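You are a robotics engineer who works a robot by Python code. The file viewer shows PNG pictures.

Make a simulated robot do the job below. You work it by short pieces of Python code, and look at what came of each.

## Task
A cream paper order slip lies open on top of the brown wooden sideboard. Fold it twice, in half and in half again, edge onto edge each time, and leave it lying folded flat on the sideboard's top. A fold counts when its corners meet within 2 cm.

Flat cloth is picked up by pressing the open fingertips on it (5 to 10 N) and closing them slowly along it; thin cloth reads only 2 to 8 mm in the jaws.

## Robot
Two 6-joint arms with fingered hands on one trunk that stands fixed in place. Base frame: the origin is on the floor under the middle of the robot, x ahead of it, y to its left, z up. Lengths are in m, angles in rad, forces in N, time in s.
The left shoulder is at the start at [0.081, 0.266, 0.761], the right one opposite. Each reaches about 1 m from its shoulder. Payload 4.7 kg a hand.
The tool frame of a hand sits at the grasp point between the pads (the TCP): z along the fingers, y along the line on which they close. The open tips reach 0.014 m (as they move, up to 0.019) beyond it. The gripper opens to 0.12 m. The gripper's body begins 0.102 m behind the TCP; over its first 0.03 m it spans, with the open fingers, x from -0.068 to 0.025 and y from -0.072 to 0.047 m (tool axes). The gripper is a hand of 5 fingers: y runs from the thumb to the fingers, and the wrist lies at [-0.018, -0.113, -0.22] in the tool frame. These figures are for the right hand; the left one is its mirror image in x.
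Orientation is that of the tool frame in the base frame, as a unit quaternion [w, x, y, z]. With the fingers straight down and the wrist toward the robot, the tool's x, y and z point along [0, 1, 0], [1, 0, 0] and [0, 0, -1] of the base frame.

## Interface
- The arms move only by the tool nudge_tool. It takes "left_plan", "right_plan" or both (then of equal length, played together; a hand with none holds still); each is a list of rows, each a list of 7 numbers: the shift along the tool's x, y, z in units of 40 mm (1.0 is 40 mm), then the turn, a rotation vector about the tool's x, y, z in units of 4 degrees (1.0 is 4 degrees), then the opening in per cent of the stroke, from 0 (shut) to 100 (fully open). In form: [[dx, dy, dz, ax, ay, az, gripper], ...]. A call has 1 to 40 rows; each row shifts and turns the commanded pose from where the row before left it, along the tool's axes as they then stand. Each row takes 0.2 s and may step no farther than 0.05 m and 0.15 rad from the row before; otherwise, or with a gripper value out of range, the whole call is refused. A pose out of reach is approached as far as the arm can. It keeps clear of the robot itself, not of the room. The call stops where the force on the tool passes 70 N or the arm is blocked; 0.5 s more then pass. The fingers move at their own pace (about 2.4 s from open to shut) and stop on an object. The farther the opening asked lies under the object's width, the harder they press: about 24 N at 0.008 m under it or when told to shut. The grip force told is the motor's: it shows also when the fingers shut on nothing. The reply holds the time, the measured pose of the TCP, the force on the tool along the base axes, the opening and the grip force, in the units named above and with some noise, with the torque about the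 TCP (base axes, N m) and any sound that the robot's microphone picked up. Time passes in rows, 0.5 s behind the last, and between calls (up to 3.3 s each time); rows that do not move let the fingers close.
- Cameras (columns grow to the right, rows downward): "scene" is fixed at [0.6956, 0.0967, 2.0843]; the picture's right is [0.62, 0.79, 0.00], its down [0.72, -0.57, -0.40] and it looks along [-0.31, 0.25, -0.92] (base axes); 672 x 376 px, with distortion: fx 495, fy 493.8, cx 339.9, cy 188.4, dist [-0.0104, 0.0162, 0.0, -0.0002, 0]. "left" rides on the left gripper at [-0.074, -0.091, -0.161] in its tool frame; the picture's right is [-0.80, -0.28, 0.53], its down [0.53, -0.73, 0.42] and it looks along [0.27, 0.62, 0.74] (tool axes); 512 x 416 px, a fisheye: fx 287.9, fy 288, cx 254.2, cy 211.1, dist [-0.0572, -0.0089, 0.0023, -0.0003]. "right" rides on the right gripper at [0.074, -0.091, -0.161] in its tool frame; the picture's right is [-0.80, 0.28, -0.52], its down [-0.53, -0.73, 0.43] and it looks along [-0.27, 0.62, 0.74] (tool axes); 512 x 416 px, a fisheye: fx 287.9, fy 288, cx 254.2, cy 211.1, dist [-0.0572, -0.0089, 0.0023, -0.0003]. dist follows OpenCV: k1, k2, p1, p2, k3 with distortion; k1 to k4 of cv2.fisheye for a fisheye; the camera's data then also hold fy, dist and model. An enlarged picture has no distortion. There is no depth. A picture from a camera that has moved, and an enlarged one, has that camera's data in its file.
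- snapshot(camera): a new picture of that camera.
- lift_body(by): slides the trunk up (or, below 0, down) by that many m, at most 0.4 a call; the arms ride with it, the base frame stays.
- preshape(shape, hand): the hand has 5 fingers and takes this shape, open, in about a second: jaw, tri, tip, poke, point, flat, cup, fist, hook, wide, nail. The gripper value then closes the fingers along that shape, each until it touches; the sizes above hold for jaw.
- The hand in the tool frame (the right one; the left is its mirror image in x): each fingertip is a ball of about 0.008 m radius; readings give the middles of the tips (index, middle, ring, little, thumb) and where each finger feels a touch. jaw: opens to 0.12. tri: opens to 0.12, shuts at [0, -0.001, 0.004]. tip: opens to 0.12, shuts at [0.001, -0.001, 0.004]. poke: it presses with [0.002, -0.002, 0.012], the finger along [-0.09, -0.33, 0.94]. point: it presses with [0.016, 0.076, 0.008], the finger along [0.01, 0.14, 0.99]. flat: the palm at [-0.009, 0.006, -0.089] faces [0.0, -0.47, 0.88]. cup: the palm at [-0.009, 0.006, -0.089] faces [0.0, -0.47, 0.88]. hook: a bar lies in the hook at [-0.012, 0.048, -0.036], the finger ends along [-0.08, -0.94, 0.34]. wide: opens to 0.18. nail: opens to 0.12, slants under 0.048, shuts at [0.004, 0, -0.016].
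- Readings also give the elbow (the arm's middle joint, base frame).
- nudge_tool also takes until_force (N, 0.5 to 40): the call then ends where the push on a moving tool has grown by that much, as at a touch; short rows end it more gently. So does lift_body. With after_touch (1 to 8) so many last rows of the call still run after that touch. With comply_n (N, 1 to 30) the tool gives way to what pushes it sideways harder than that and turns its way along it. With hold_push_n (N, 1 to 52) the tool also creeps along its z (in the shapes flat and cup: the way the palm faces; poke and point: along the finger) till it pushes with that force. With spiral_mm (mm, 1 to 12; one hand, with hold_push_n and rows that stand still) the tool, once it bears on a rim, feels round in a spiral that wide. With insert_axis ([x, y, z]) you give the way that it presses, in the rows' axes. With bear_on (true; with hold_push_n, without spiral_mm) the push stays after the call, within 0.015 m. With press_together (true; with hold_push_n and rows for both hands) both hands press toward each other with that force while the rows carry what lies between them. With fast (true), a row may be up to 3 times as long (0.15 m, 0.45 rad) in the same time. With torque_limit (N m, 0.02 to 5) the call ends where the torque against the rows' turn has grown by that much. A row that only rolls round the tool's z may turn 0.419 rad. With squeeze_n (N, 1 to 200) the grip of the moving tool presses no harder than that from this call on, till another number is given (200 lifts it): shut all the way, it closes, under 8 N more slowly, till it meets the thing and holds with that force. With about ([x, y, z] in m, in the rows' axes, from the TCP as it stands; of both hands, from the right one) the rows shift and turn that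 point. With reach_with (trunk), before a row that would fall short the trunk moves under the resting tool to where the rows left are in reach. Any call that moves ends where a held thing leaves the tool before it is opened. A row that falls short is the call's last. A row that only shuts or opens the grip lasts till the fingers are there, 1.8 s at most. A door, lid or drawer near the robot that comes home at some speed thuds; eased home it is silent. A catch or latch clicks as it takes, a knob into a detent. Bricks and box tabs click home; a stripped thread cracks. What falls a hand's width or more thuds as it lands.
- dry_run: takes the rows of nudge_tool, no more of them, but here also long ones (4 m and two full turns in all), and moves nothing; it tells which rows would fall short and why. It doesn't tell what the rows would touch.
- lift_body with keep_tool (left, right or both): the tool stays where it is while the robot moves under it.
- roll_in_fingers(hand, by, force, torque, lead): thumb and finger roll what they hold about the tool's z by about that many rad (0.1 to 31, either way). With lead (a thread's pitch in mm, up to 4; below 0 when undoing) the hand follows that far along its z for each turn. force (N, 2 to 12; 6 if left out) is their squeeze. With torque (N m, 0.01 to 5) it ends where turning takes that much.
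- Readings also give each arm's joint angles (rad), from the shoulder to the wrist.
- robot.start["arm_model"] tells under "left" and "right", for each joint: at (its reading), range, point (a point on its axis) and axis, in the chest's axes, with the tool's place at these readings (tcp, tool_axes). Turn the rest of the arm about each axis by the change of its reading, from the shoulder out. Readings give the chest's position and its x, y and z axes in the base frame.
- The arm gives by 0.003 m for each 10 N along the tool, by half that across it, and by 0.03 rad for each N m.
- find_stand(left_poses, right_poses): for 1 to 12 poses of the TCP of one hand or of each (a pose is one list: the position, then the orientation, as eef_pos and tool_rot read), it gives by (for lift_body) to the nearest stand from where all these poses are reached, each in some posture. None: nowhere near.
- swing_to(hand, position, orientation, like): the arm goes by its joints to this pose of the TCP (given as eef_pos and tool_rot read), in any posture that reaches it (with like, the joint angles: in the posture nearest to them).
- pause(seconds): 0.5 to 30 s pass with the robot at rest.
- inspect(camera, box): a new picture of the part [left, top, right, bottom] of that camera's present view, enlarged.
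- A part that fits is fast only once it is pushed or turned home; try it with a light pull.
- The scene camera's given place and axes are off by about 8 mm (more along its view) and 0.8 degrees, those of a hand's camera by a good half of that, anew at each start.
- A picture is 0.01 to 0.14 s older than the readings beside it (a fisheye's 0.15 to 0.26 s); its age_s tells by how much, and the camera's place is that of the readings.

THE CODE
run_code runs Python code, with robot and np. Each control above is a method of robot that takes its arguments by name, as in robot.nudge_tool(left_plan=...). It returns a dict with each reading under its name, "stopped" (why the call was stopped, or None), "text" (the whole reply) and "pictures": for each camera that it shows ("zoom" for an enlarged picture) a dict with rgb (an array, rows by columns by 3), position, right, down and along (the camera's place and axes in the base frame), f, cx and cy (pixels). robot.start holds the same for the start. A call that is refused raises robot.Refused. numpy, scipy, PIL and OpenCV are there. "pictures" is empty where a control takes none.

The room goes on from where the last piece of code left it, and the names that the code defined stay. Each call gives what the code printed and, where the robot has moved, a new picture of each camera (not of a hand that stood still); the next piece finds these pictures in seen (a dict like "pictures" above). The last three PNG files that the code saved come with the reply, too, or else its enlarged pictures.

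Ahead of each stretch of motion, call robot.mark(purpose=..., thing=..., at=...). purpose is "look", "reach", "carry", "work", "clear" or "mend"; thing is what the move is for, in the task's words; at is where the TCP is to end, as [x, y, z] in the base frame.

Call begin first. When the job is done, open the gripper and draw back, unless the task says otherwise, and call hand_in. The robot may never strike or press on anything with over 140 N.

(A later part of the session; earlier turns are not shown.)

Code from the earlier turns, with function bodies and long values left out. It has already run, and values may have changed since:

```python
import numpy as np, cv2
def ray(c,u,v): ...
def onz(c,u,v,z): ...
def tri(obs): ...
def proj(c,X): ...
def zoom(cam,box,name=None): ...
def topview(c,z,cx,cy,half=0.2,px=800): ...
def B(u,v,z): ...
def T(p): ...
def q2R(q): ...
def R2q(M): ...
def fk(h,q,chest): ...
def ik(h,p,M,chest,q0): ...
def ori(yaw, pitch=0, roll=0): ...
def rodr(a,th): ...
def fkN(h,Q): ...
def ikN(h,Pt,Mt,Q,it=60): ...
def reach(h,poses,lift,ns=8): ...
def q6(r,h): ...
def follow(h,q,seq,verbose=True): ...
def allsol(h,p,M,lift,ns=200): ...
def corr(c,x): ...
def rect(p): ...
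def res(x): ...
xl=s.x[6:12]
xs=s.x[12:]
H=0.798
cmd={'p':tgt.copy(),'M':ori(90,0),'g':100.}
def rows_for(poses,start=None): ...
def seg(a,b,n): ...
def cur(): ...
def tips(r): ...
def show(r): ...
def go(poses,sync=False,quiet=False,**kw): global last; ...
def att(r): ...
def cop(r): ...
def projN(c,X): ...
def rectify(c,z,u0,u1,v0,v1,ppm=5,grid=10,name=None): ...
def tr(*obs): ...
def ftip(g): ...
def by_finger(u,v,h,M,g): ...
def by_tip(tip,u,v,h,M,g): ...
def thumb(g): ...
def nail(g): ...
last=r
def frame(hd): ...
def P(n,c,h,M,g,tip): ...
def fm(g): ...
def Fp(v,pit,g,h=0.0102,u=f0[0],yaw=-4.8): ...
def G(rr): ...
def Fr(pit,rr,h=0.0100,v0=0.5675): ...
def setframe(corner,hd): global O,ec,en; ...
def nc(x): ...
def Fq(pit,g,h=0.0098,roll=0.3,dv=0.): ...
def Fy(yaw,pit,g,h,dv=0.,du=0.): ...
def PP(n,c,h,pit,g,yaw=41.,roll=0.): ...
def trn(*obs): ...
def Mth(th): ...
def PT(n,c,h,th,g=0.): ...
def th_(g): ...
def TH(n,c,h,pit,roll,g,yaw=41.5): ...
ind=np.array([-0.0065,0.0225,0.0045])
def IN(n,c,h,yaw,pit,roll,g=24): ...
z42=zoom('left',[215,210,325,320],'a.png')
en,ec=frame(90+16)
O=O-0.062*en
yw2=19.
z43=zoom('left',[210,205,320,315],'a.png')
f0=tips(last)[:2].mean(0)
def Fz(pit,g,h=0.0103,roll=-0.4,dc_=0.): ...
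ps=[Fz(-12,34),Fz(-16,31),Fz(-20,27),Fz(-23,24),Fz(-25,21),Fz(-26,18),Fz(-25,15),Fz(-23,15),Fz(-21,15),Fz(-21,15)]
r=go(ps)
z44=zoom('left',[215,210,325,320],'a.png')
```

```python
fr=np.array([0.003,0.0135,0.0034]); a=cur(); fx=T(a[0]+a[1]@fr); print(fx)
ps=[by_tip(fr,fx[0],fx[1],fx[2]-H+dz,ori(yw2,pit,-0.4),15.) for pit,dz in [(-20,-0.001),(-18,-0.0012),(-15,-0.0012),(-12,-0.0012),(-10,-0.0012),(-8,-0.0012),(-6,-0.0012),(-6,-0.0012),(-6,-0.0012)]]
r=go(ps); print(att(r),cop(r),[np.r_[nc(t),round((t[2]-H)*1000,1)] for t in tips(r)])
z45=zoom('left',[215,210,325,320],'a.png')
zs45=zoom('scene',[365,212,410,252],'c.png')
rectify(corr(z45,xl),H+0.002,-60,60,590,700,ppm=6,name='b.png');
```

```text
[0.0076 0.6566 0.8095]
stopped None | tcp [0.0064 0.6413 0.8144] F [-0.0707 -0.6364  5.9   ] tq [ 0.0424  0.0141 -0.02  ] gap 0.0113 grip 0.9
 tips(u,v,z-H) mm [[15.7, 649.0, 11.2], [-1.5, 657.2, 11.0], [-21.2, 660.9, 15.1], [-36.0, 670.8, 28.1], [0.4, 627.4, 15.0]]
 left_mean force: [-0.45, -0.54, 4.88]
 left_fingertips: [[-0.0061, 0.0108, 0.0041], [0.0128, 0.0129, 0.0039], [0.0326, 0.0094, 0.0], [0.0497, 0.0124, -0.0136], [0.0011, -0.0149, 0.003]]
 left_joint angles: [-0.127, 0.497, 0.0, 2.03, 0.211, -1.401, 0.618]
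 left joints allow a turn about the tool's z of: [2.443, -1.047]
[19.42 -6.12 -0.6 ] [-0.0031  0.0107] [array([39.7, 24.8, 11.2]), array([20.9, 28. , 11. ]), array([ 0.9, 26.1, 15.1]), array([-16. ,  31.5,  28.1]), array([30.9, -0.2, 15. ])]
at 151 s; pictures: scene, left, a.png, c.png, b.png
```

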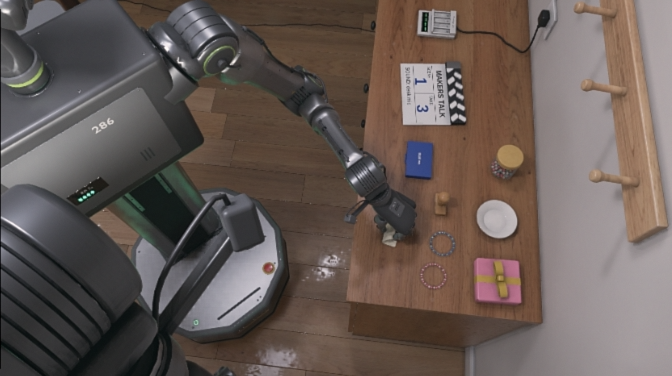

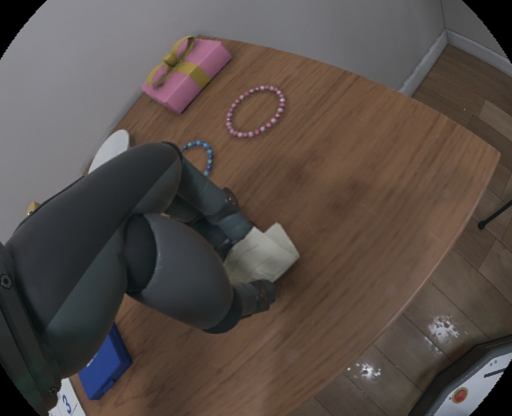

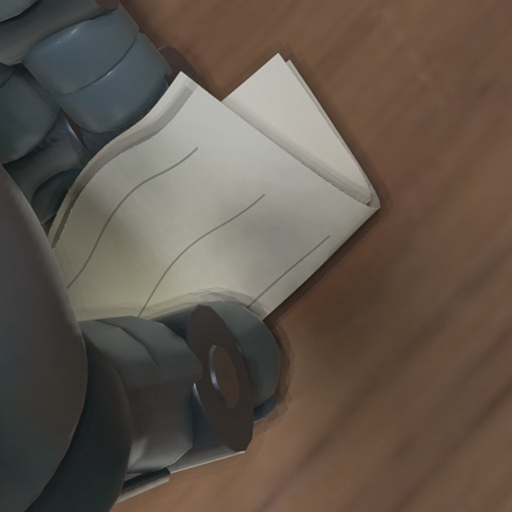

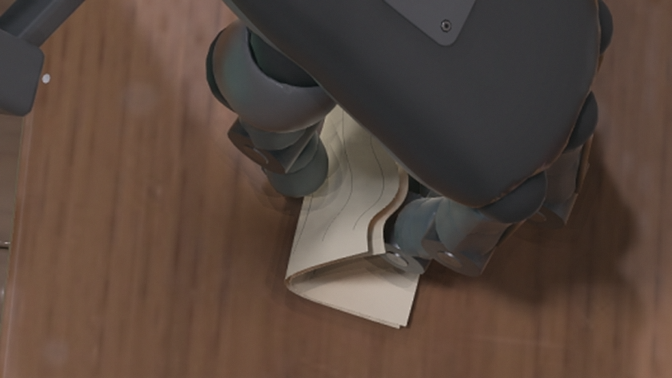

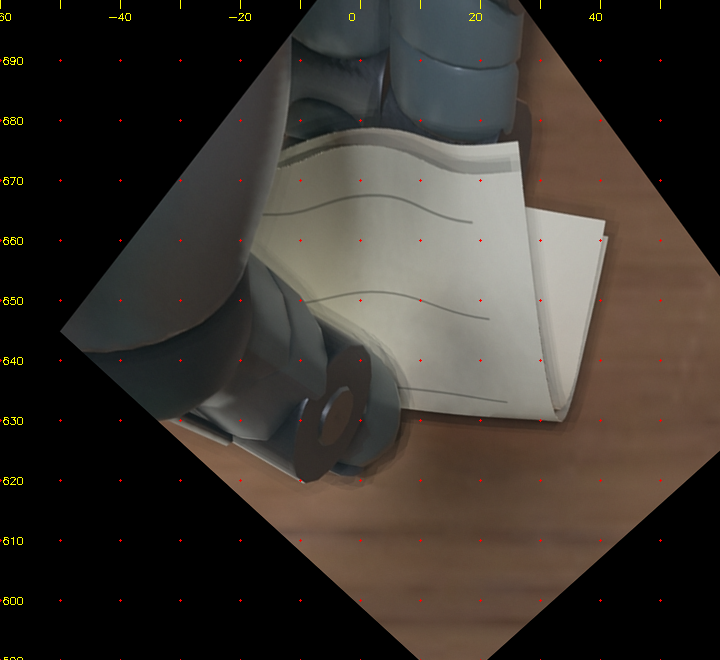

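```python
O=np.array([0.0335,0.629]); en,ec=frame(90+8); O=O-0.062*en
print([np.r_[nc(t),round((t[2]-H)*1000,1)] for t in tips(last)])
def fm2(g): return np.array([0.003,0.0006*g+0.0078,0.0042])
def FF(n,c,h,yaw,pit,g,roll=-0.3): return P(n/1000,c/1000,h/1000,ori(yaw,pit,roll),float(g),fm2(g))
robot.mark(purpose='mend',thing='order slip',at=FF(28,52,9,12,-14,46)[0].tolist())
ps=[FF(32,26,15,19,-7,19),FF(32,30,19,18,-7,25),FF(31,35,24,17,-6,31),FF(30,41,27,16,-6,37),FF(29,48,27,14,-7,43),FF(28,54,23,13,-9,48),FF(28,57,17,12,-12,50),FF(28,57,13,12,-14,50)]
r=go(ps,quiet=True)
r=go([FF(28,57,h,12,-14,50) for h in (11,9,7,5)],until_force=2); print(att(r),[np.r_[nc(t),round((t[2]-H)*1000,1)] for t in tips(r)])
z46=zoom('left',[205,205,325,325],'a.png')
zs46=zoom('scene',[368,212,413,252],'c.png')
rectify(corr(z46,xl),H+0.002,-60,60,600,710,ppm=6,name='b.png');
```

```text
[array([41.6, 17.3, 11.2]), array([23.4, 23.1, 11. ]), array([ 3.4, 24. , 15.1]), array([-12.6,  31.7,  28.1]), array([29.4, -6.2, 15. ])]
stopped stopped in row 3 (left hand): the force on the tool changed by as much as was asked; the commanded pose now lies on the row's line, as far along as the tool got | tcp [0.003  0.6552 0.823 ] F [-1.5556 -0.1414  3.3   ] tq [ 0.0919 -0.0495  0.03  ] gap 0.059 grip 0.0
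 tips(u,v,z-H) mm [[16.9, 687.8, 11.3], [-2.3, 693.2, 11.8], [-20.9, 698.5, 15.9], [-37.2, 707.9, 28.9], [-5.4, 618.0, 30.4]]
 left_fingertips: [[-0.0067, 0.0371, 0.0049], [0.0132, 0.0381, 0.004], [0.0325, 0.0384, -0.0003], [0.0504, 0.0407, -0.0144], [0.0003, -0.0383, 0.004]]
 left_touch: [[-0.012, 0.0391, 0.0142], -, -, -, -]
 left_joint angles: [-0.033, 0.552, 0.0, 1.969, 0.305, -1.576, 0.735]
 left joints allow a turn about the tool's z of: [2.443, -0.698]
 stopped in row 3 (left hand): the force on the tool changed by as much as was asked; the commanded pose now lies on the row's line, as far along as the tool got
[ 12.24 -14.03  -0.19] [array([37.4, 55.9, 11.3]), array([17.6, 58.6, 11.8]), array([-1.5, 61.3, 15.9]), array([-19. ,  68.2,  28.9]), array([ 25. , -16.3,  30.4])]
at 154 s; pictures: scene, left, a.png, c.png, b.png
```

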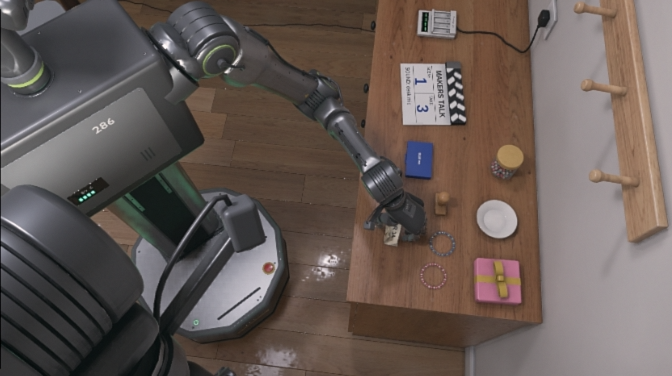

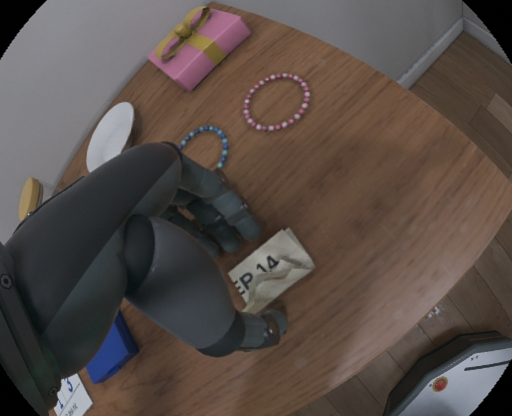

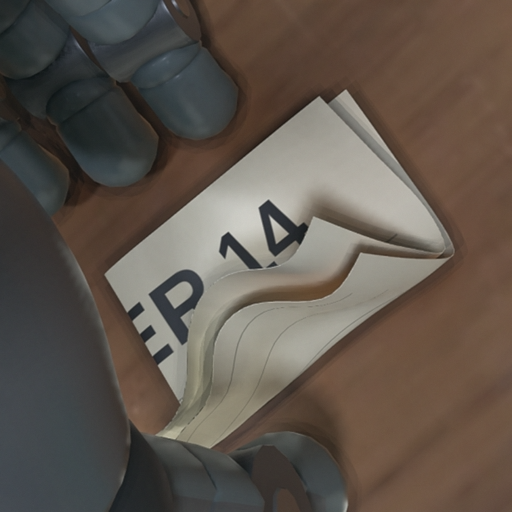

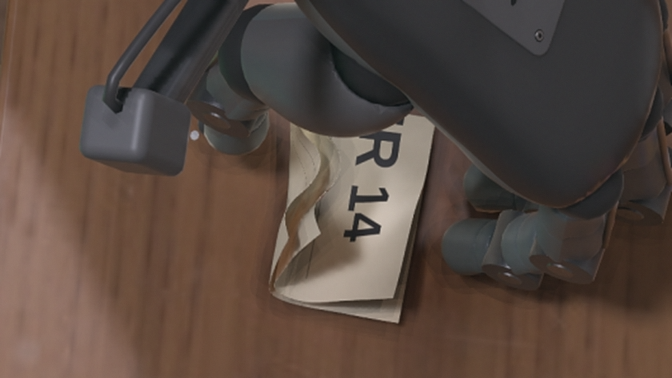

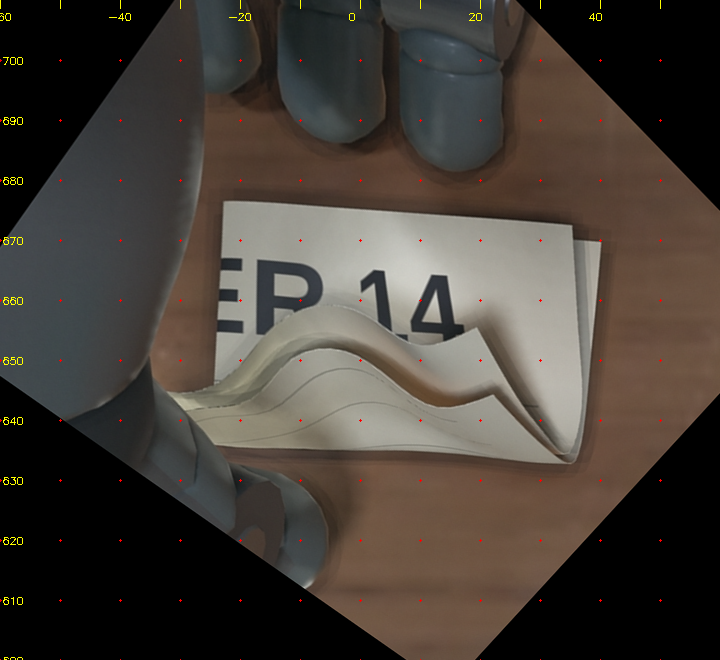

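```python
O=np.array([0.0355,0.6325]); en,ec=frame(90+4); O=O-0.062*en
print([np.r_[nc(t),round((t[2]-H)*1000,1)] for t in tips(last)])
ps=[FF(32,53,12.0,10,-15,45),FF(33,49,12.0,8,-17,40),FF(34,46.5,11.6,6,-19,35),FF(34,45.5,11.2,5,-21,30),FF(34,45,11,5,-22,26),FF(34,45,10.8,5,-22,23),FF(34,45,10.8,5,-21,20),FF(34,45,10.8,5,-18,20),FF(34,45,10.8,5,-18,20)]
robot.mark(purpose='work',thing='order slip',at=ps[-1][0].tolist())
r=go(ps); print(att(r),[np.r_[nc(t),round((t[2]-H)*1000,1)] for t in tips(r)])
z47=zoom('left',[210,205,325,320],'a.png')
zs47=zoom('scene',[368,212,413,252],'c.png')
rectify(corr(z47,xl),H+0.002,-60,60,600,710,ppm=6,name='b.png');
```

```text
[array([39.6, 53.9, 11.3]), array([20.1, 57.9, 11.8]), array([ 1.1, 62. , 15.9]), array([-15.8,  70.1,  28.9]), array([ 22.2, -17.3,  30.4])]
stopped None | tcp [0.0105 0.6594 0.8183] F [-0.4243 -0.      0.3   ] tq [-0.0283  0.0424  0.02  ] gap 0.018 grip 1.8
 tips(u,v,z-H) mm [[19.1, 670.8, 12.2], [-1.7, 677.9, 10.1], [-21.4, 675.3, 14.8], [-39.0, 683.9, 29.0], [9.3, 646.5, 22.7]]
 left_fingertips: [[-0.0075, 0.0141, 0.0039], [0.0139, 0.0197, 0.0041], [0.0333, 0.014, 0.0009], [0.0515, 0.0161, -0.0149], [0.0001, -0.013, 0.0018]]
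 left_joint angles: [0.023, 0.545, 0.0, 1.901, 0.328, -1.653, 0.831]
 left joints allow a turn about the tool's z of: [2.443, -0.524]
[  5.27 -18.54  -0.3 ] [array([43. , 37. , 12.2]), array([21.7, 42.7, 10.1]), array([ 2.2, 38.7, 14.8]), array([-15.9,  46.1,  29. ]), array([34.8, 12.2, 22.7])]
at 157 s; pictures: scene, left, a.png, c.png, b.png
```

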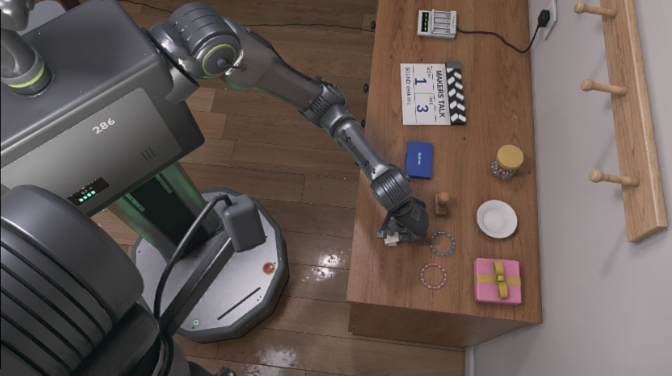

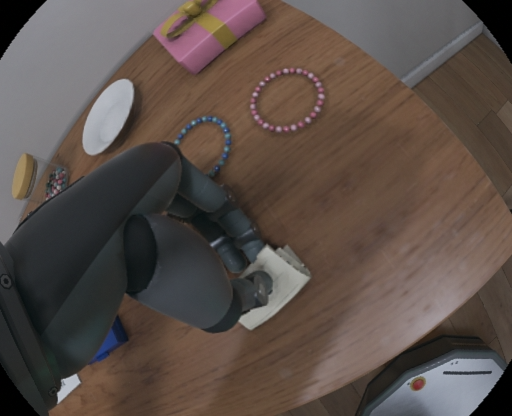

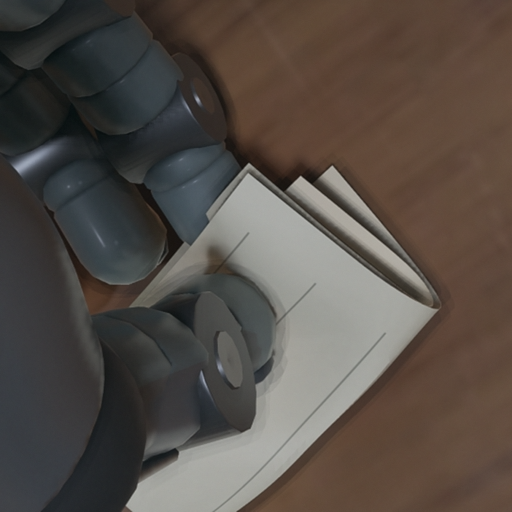

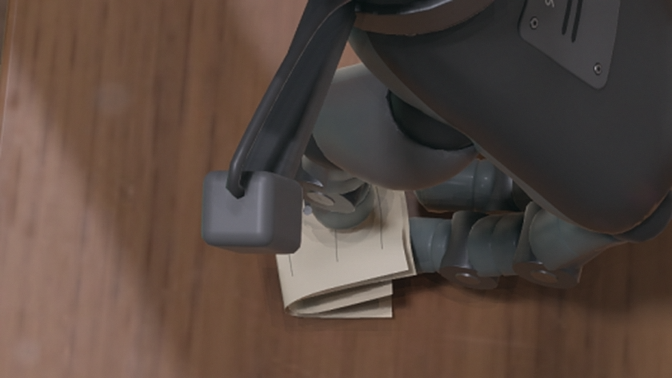

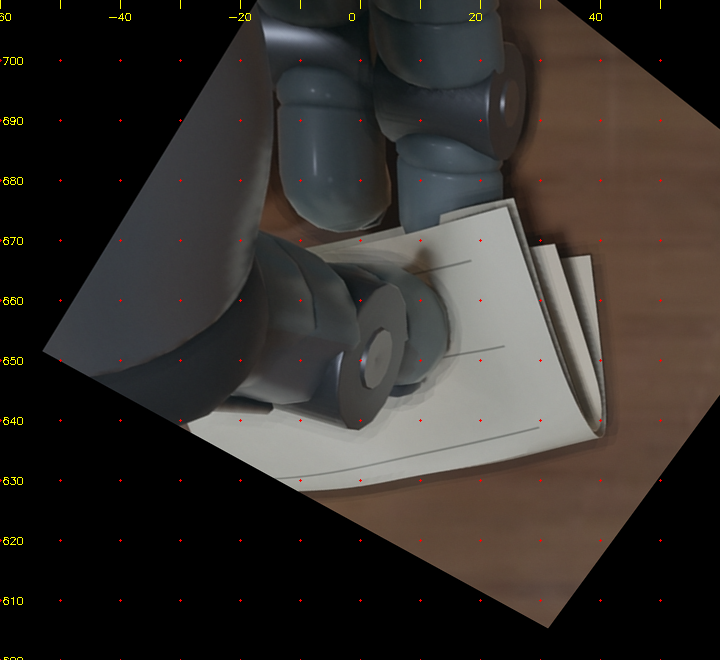

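```python
tt=np.array([0.0,-0.014,0.002]); a=cur(); tx=T(a[0]+a[1]@tt); print(tx)
ps=[by_tip(tt,tx[0],tx[1]+dv,H*0+h,ori(5,pit,-0.3),20.) for pit,dv,h in [(-15,-0.0003,0.021),(-12,-0.0007,0.0195),(-9,-0.001,0.018),(-6,-0.0014,0.0165),(-3,-0.0018,0.015),(-1,-0.002,0.014),(1,-0.002,0.013),(2,-0.002,0.012),(3,-0.002,0.011)]]
r=go(ps,until_force=7); print(att(r),cop(r),[np.r_[nc(t),round((t[2]-H)*1000,1)] for t in tips(r)])
z48=zoom('left',[210,225,325,340],'a.png')
zs48=zoom('scene',[368,212,413,252],'c.png')
rectify(corr(z48,xl),H+0.003,-60,60,600,710,ppm=6,name='b.png');
```

```text
[0.0109 0.6477 0.8214]
stopped stopped in row 2 (left hand): the held thing left the tool; the commanded pose is now the measured one | tcp [0.012  0.6596 0.8187] F [-0.495  -1.3435  3.1   ] tq [ 0.0283 -0.0141  0.01  ] gap 0.0246 grip 0.0
 tips(u,v,z-H) mm [[20.2, 675.9, 11.5], [1.5, 678.6, 10.9], [-19.2, 682.9, 13.6], [-36.0, 689.7, 26.6], [9.4, 637.4, 23.2]]
 left_fingertips: [[-0.0066, 0.019, 0.0038], [0.0123, 0.02, 0.0039], [0.0333, 0.0215, 0.0004], [0.0505, 0.0226, -0.0137], [0.0006, -0.0221, 0.0043]]
 left_touch: [[-0.0123, 0.0191, 0.0142], [0.0132, 0.0226, 0.0122], -, -, -]
 left_joint angles: [0.016, 0.538, 0.0, 1.909, 0.309, -1.641, 0.831]
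 left joints allow a turn about the tool's z of: [2.443, -0.524]
 stopped in row 2 (left hand): the held thing left the tool; the commanded pose is now the measured one
[  5.36 -17.3   -0.49] [0.0068 0.0152] [array([43.7, 42.3, 11.5]), array([24.9, 43.6, 10.9]), array([ 3.9, 46.5, 13.6]), array([-13.3,  52.1,  26.6]), array([35.6,  3. , 23.2])]
at 158 s; pictures: scene, left, a.png, c.png, b.png
```

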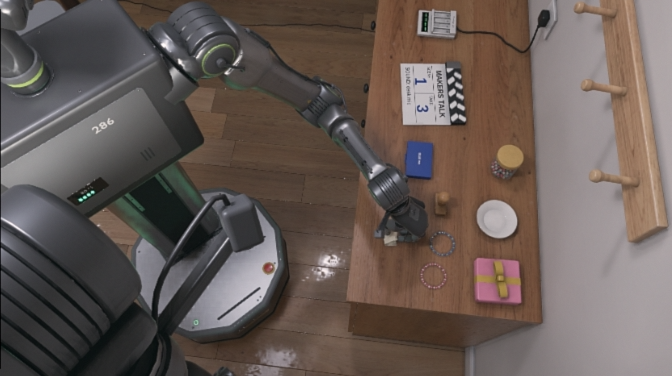

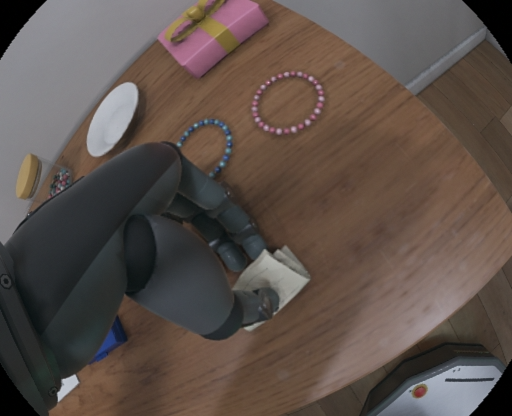

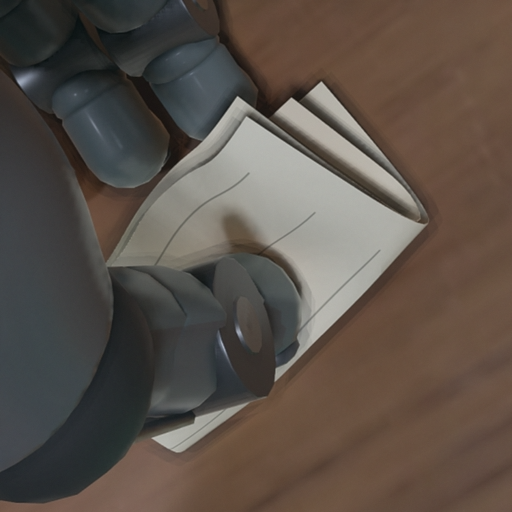

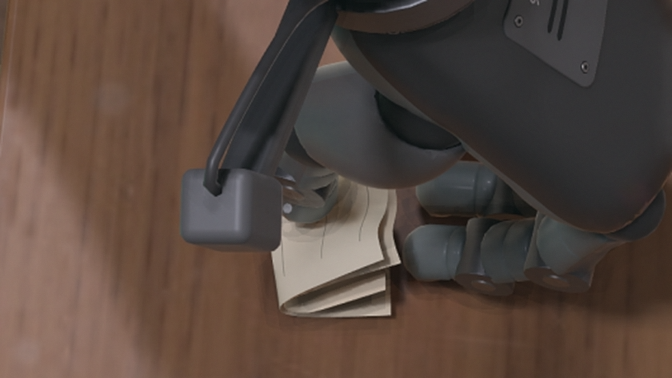

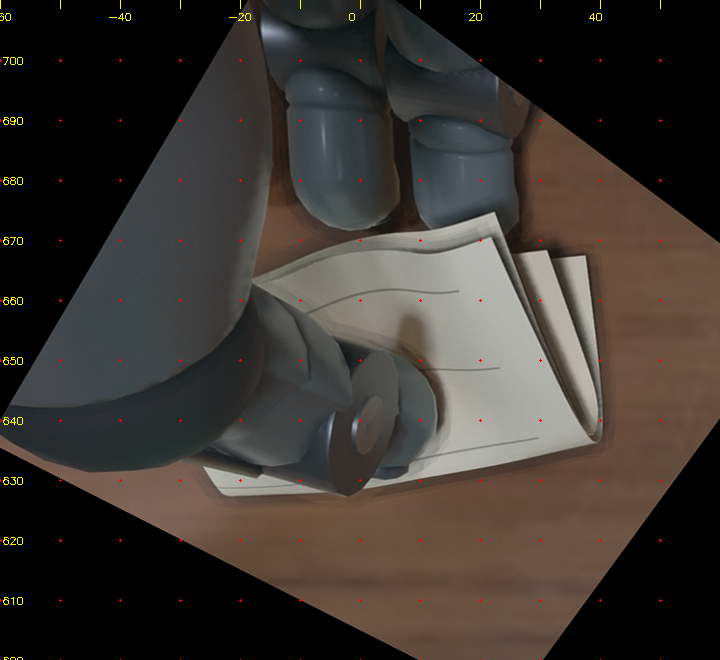

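```python
cmd['p']=np.array(last['left_eef_pos']); cmd['M']=q2R(last['left_tool_rot'])
tt=np.array([0.0005,-0.0221,0.004]); a=cur(); tx=T(a[0]+a[1]@tt); print(tx)
ps=[by_tip(tt,tx[0],tx[1]+dv,h,ori(5.3,pit,-0.4),20.) for pit,dv,h in [(-14,0.0004,0.022),(-11,0.0008,0.020),(-8,0.0012,0.018),(-5,0.0015,0.0165),(-3,0.0017,0.015),(-1,0.002,0.014),(1,0.002,0.013),(2,0.002,0.012),(3,0.002,0.011),(3,0.002,0.010)]]
r=go(ps,until_force=7); print(att(r),cop(r),[np.r_[nc(t),round((t[2]-H)*1000,1)] for t in tips(r)])
z48=zoom('left',[210,225,325,340],'a.png')
zs48=zoom('scene',[368,212,413,252],'c.png')
rectify(corr(z48,xl),H+0.003,-60,60,600,710,ppm=6,name='b.png');
```

```text
[0.0095 0.6374 0.8214]
stopped None | tcp [0.0132 0.6603 0.8161] F [-0.7071 -1.2728  5.9   ] tq [-0.1273  0.0141  0.    ] gap 0.0239 grip 0.1
 tips(u,v,z-H) mm [[22.3, 680.1, 14.9], [1.7, 683.4, 15.4], [-17.9, 685.0, 18.6], [-35.0, 687.1, 32.6], [11.2, 639.3, 13.2]]
 left_fingertips: [[-0.0071, 0.0204, 0.0043], [0.0137, 0.0217, 0.0037], [0.0333, 0.0215, 0.0004], [0.0505, 0.0226, -0.0137], [-0.0001, -0.0213, 0.0038]]
 left_joint angles: [-0.126, 0.375, 0.0, 2.032, -0.103, -1.381, 0.796]
 left joints allow a turn about the tool's z of: [2.793, -1.047]
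[ 5.66  2.96 -0.37] [-0.0007 -0.0186] [array([45.5, 46.5, 14.9]), array([24.7, 48.4, 15.4]), array([ 5.1, 48.6, 18.6]), array([-12.2,  49.5,  32.6]), array([37.3,  5.1, 13.2])]
at 160 s; pictures: scene, left, a.png, c.png, b.png
```

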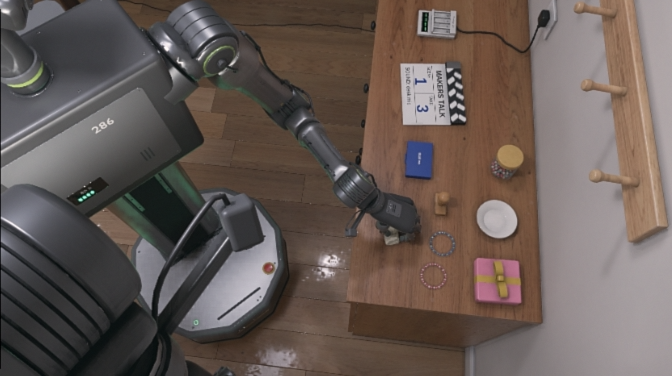

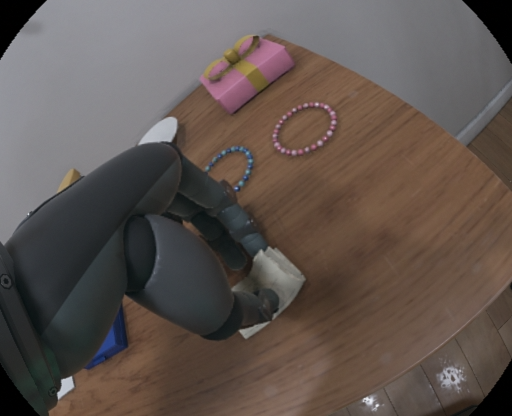

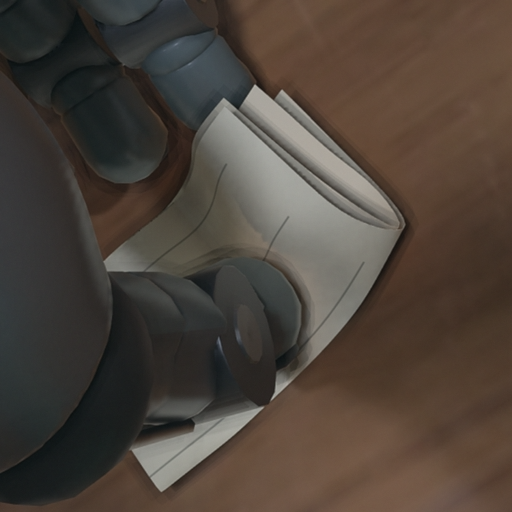

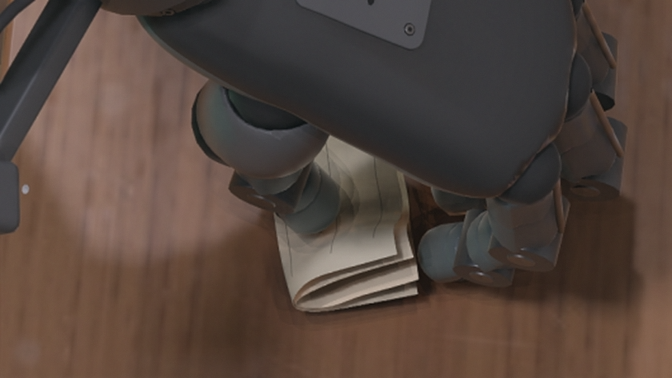

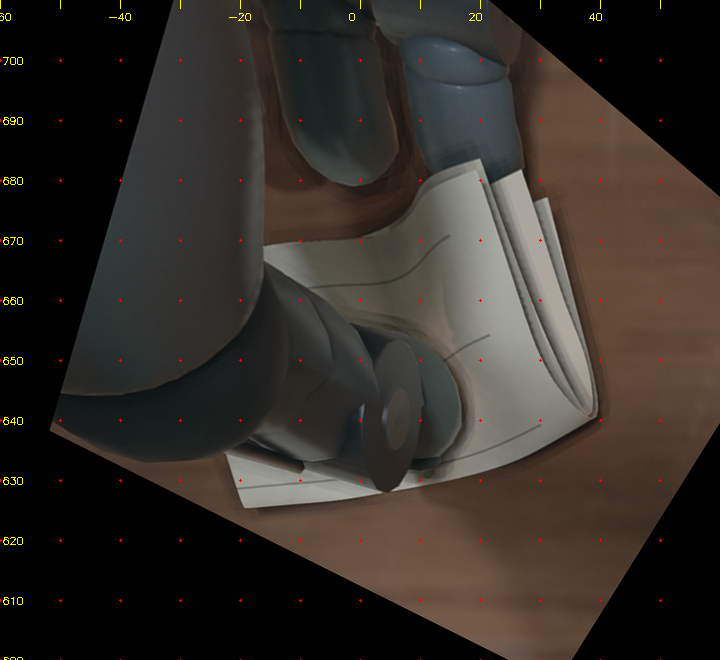

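```python
r=robot.pause(seconds=1.5)
cmd['p']=np.array(r['left_eef_pos'])
a=cur(); b1=(a[0]+B(0,0,0.03),a[1],20.); b=(a[0]+B(0,-0.03,0.055),ori(2,-6,0),30.)
robot.mark(purpose='work',thing='order slip',at=b[0].tolist())
r=go(seg(a,b1,5)+[(p,M,30.) for p,M,g in seg(b1,b,4)])
z49=zoom('left',[215,200,325,310],'a.png')
zs49=zoom('scene',[368,212,413,252],'c.png')
rectify(corr(z49,xl),H+0.003,-60,60,600,710,ppm=6,name='b.png');
```

```text
stopped None | tcp [0.0117 0.6317 0.8682] F [-0.3536 -0.495  -0.2   ] tq [-0.0071 -0.0212  0.01  ] gap 0.0365 grip 0.1
 tips(u,v,z-H) mm [[20.3, 656.5, 63.8], [0.1, 658.6, 63.4], [-19.7, 659.8, 67.4], [-37.8, 663.7, 81.2], [10.9, 604.3, 70.5]]
 left_fingertips: [[-0.0077, 0.0256, 0.0037], [0.0125, 0.027, 0.0039], [0.0324, 0.0271, -0.0001], [0.0506, 0.0289, -0.0141], [-0.0001, -0.0273, 0.0026]]
 left_joint angles: [-0.052, 0.445, 0.0, 2.173, 0.047, -1.735, 0.864]
 left joints allow a turn about the tool's z of: [2.618, -0.524]
at 164 s; pictures: scene, left, a.png, c.png, b.png
```

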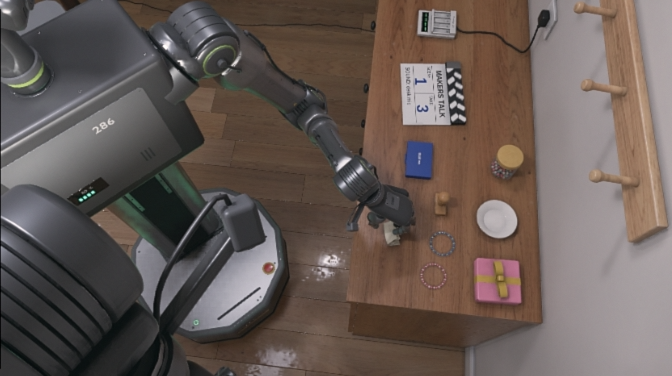

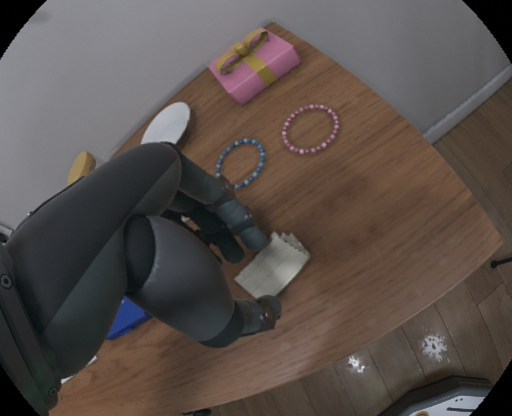

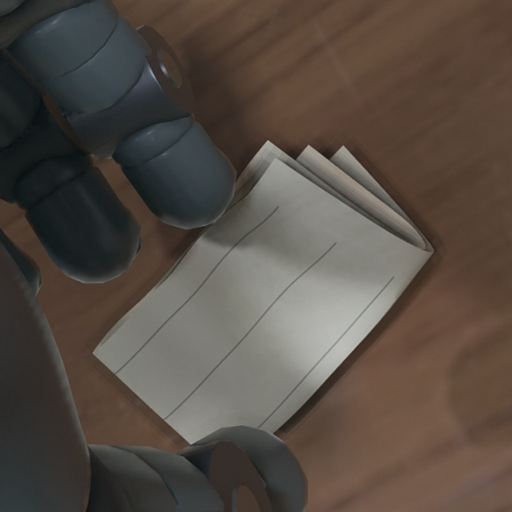

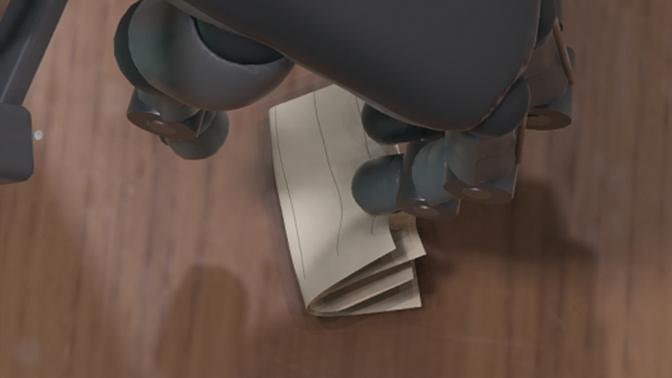

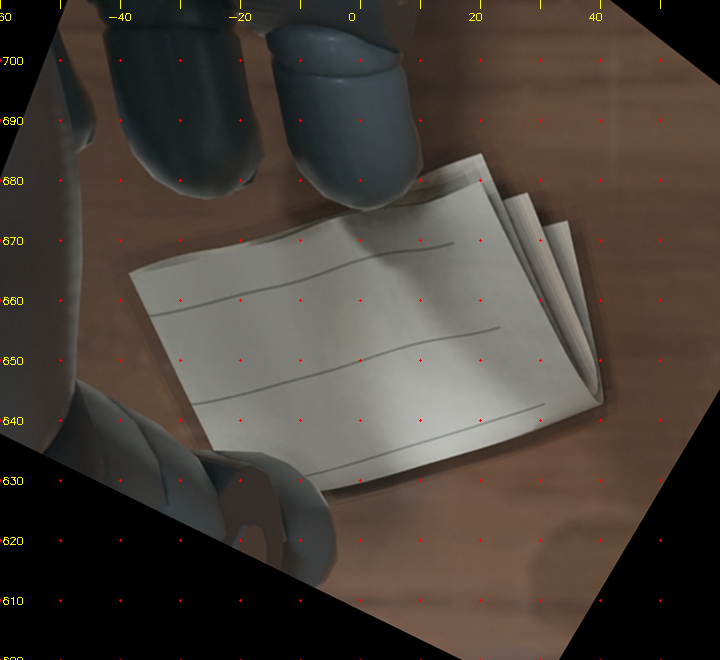

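```python
cs=corr(zs49,xs);cl=corr(z49,xl)
def trb(*obs):
    X,e=tri(obs); return np.round((T(X)-[0,0,H])*1000,1),round(e[0]*1000,1)
for nm,a_,b_ in [('bottom',(344,145),(422,307)),('2nd',(309,145),(414,261)),('3rd',(268,140),(426,254)),('top',(275,157),(395,249)),('fold',(433,250),(312,314))]:
    print(nm,trb((cl,*a_),(cs,*b_)))
print('left crease end',T(onz(cs,270,108,H+0.003)))
for h in (0.008,0.014,0.02): print(T(onz(cl,93,352,H+h)))
z=zoom('left',[262,222,317,267],'a.png')
z=zoom('scene',[382,228,406,250],'c.png')
```

```text
bottom (array([ 34.1, 674.8,  -0.6]), np.float64(0.2))
2nd (array([ 30. , 669.3,  20.9]), np.float64(2.2))
3rd (array([ 26.3, 672.6,  24.7]), np.float64(0.1))
top (array([ 29. , 663. ,  35.2]), np.float64(0.3))
fold (array([ 40.2, 643.7,   0.8]), np.float64(0.2))
left crease end [-0.0192  0.6266  0.801 ]
[-0.0357  0.6622  0.806 ]
[-0.0326  0.6595  0.812 ]
[-0.0294  0.6567  0.818 ]
at 164 s; pictures: a.png, c.png
```

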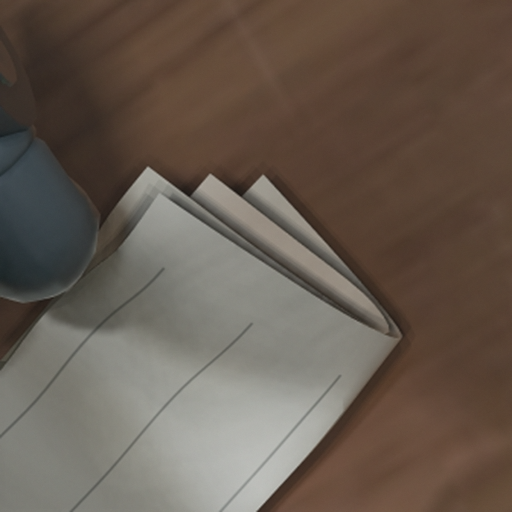

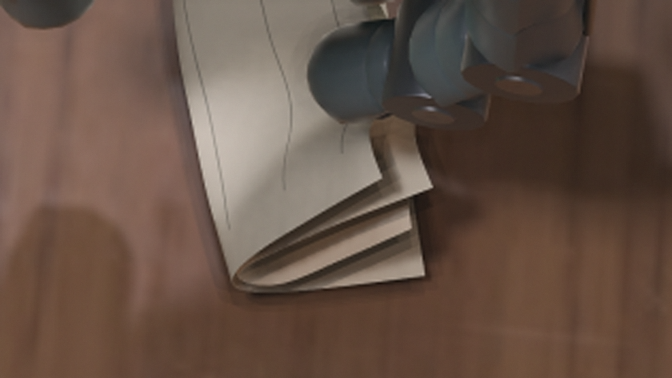

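```python
r1=robot.snapshot(camera='left'); r2=robot.snapshot(camera='scene')
print(cmd)
```

```text
{'p': array([0.455 , 0.4364, 0.8707]), 'M': array([[-0.682 ,  0.7273, -0.0764],
       [ 0.7314,  0.6783, -0.0713],
       [ 0.    , -0.1045, -0.9945]]), 'g': 30.0}
at 164 s; pictures: none, as the robot has not moved
```

```python
from PIL import Image
pl=r1['pictures']['left']; ps=r2['pictures']['scene']
Image.fromarray(pl['rgb']).resize((1024,832),Image.LANCZOS).save('/tmp/l.png')
X=B(0.01,0.65,H)
print(projN(corr(pl,xl),X[None]), projN(corr(ps,xs),X[None]))
a=projN(corr(pl,xl),X[None])[0]; b=projN(corr(ps,xs),X[None])[0]
zl=zoom('left',[a[0]-75,a[1]-70,a[0]+75,a[1]+52],'/tmp/zl.png')
zs=zoom('scene',[b[0]-40,b[1]-25,b[0]+40,b[1]+20],'/tmp/zs.png')
print(zl['rgb'].shape,zs['rgb'].shape)
```

```text
[[281.9275 268.9164]] [[391.1851 234.9963]]
(512, 512, 3) (378, 672, 3)
at 164 s; pictures: l.png, zl.png, zs.png
```

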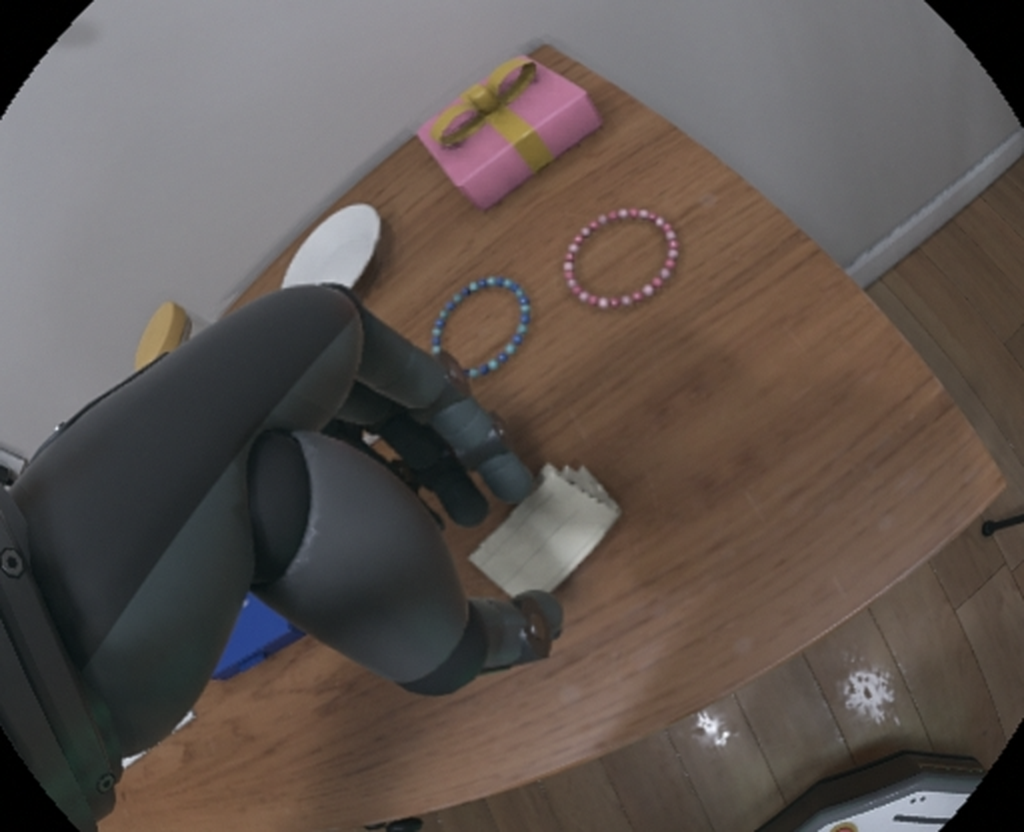

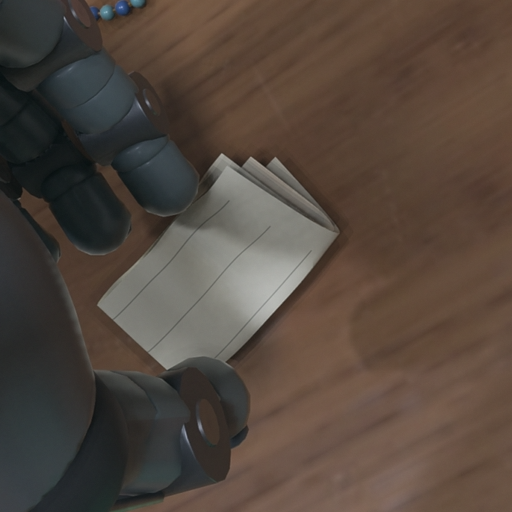

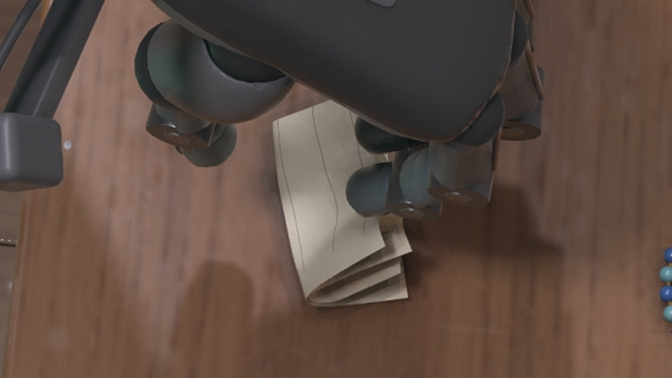

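```python
cl=corr(zl,xl); cs=corr(zs,xs)
a=rectify(cl,H+0.002,-40,60,605,700,6); b=rectify(cs,H+0.002,-40,60,605,700,6)
Image.fromarray(np.hstack([a,b])).save('/tmp/r.png')
zl2=zoom('left',[262,222,322,272],'/tmp/zl2.png')
zs2=zoom('scene',[378,232,410,250],'/tmp/zs2.png')
print(last['text'])
```

```text
t: 163.7
left_eef_pos: [0.455, 0.4384, 0.8682]
left_tool_rot: [-0.022, 0.398, 0.916, -0.049]
left_ft_force: [-0.6, -0.1, -0.2]
left_ft_torque: [-0.02, -0.01, 0.01]
left_finger_gap: 0.0365
left_grasp_force: 0.1
left_shape: jaw
left_fingertips: [[-0.0077, 0.0256, 0.0037], [0.0125, 0.027, 0.0039], [0.0324, 0.0271, -0.0001], [0.0506, 0.0289, -0.0141], [-0.0001, -0.0273, 0.0026]]
left_joint angles: [-0.052, 0.445, 0.0, 2.173, 0.047, -1.735, 0.864]
left_elbow: [0.0782, 0.4518, 0.9745]
right_eef_pos: [0.7021, 0.0282, 1.655]
right_tool_rot: [0.0, 0.707, 0.707, 0.0]
right_ft_force: [0.4, -0.3, 0.3]
right_ft_torque: [0.03, 0.01, -0.01]
right_finger_gap: 0.1198
right_grasp_force: 0.0
right_shape: jaw
right_fingertips: [[0.0061, 0.0677, 0.0048], [-0.0127, 0.0685, 0.0047], [-0.0328, 0.0693, 0.0002], [-0.0499, 0.0677, -0.0216], [0.0004, -0.0688, 0.0025]]
right_joint angles: [2.143, 0.147, 0.0, 0.588, 0.244, -2.016, 0.449]
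right_elbow: [0.4232, -0.12, 1.6175]
left joints allow a turn about the tool's z of: [2.618, -0.524]
trunk travel left (down, up): [-0.836, 0.104]
chest position: [0.0044, 0.0025, 1.3598]
chest axes: [[1.0, 0.0, -0.0035], [0.0, 1.0, -0.0019], [0.0035, 0.0019, 1.0]]
at 164 s; pictures: r.png, zl2.png, zs2.png
```

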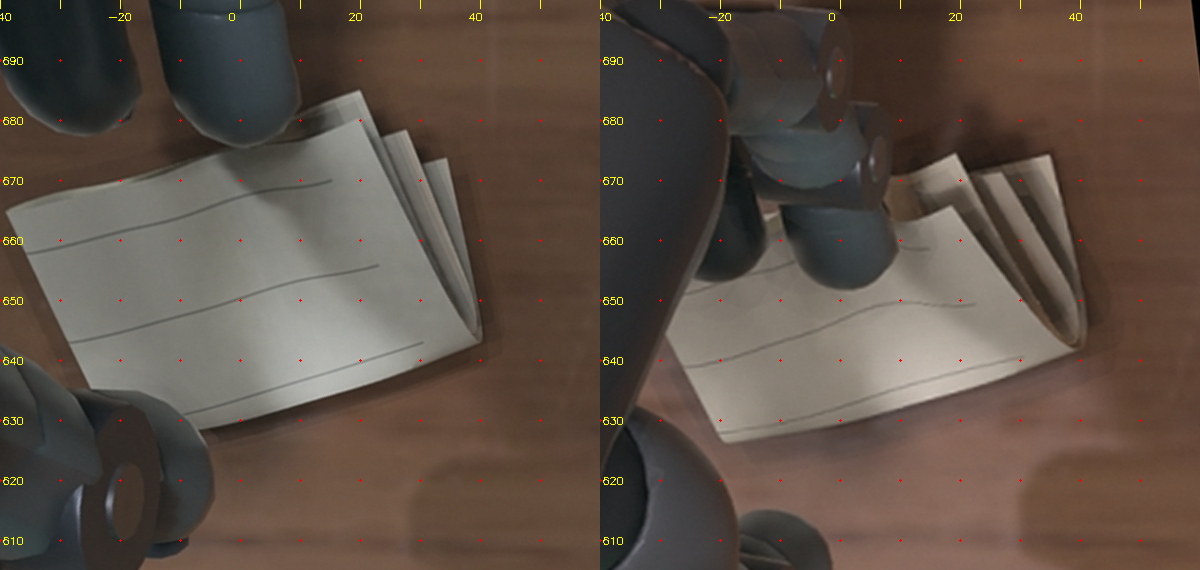

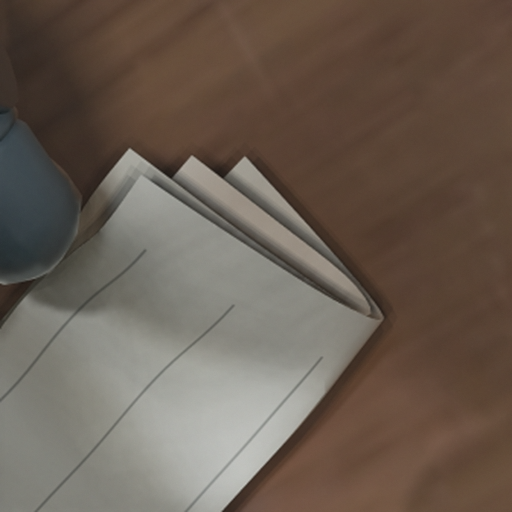

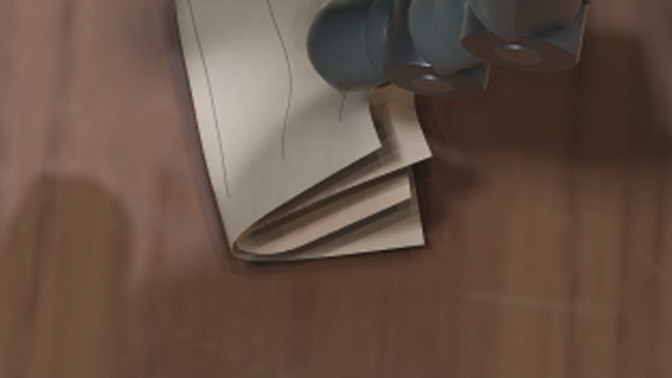

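```python
O=np.array([0.0405,0.6423]); en,ec=frame(-15)
yaw=-15;pit=-12;g=30
print(nc(tips(last)[0]),nc(tips(last)[1]))
a=FF(1.5,16,30,yaw,pit,g); b=FF(1.5,16,17.5,yaw,pit,g); c=FF(4.5,16,11.5,yaw,pit,g); d=FF(4.5,16,4,yaw,pit,g)
poses=seg(cur(),a,6)+seg(a,b,3)+seg(b,c,3)
print(robot.dry_run(left_plan=rows_for(poses+seg(c,d,3)))['text'])
robot.mark(purpose='work',thing='order slip (press the second crease)',at=[float(x) for x in c[0]])
r=go(poses+[c])
print([nc(t) for t in tips(r)])
a_=projN(corr(robot.snapshot(camera='left')['pictures']['left'],xl),X[None])[0]
zl=zoom('left',[a_[0]-70,a_[1]-70,a_[0]+70,a_[1]+70],'/tmp/zl.png')
zs=zoom('scene',[366,222,416,252],'/tmp/zs.png')
```

```text
[19.  15.8] [26.2 34.8]
every row is in reach
left fingertips at the last pose, as now bent (base frame): [[0.48, 0.434, 0.799], [0.463, 0.445, 0.799], [0.446, 0.456, 0.803], [0.433, 0.469, 0.816], [0.448, 0.393, 0.812]]
stopped None | tcp [0.0317 0.6193 0.8195] F [ 0.8485 -1.5556  6.9   ] tq [0.1556 0.0424 0.    ] gap 0.0356 grip 0.0
 tips(u,v,z-H) mm [[32.1, 643.0, 12.7], [13.3, 637.4, 13.1], [-6.5, 636.5, 16.0], [-25.3, 636.3, 29.3], [38.9, 593.0, 24.6]]
 left_fingertips: [[-0.0066, 0.0241, 0.0039], [0.013, 0.0235, 0.0036], [0.0324, 0.0271, -0.0001], [0.0506, 0.0289, -0.0141], [-0.0001, -0.0273, 0.0026]]
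 left_joint angles: [-0.002, 0.326, 0.0, 2.018, -0.059, -1.798, 1.063]
 left joints allow a turn about the tool's z of: [2.967, -0.349]
[array([2.8, 7.9]), array([ 2.3, 27.5]), array([ 6.5, 46.9]), array([11.2, 65.1]), array([-47.2,  14.4])]
at 167 s; pictures: scene, left, zl.png, zs.png
```

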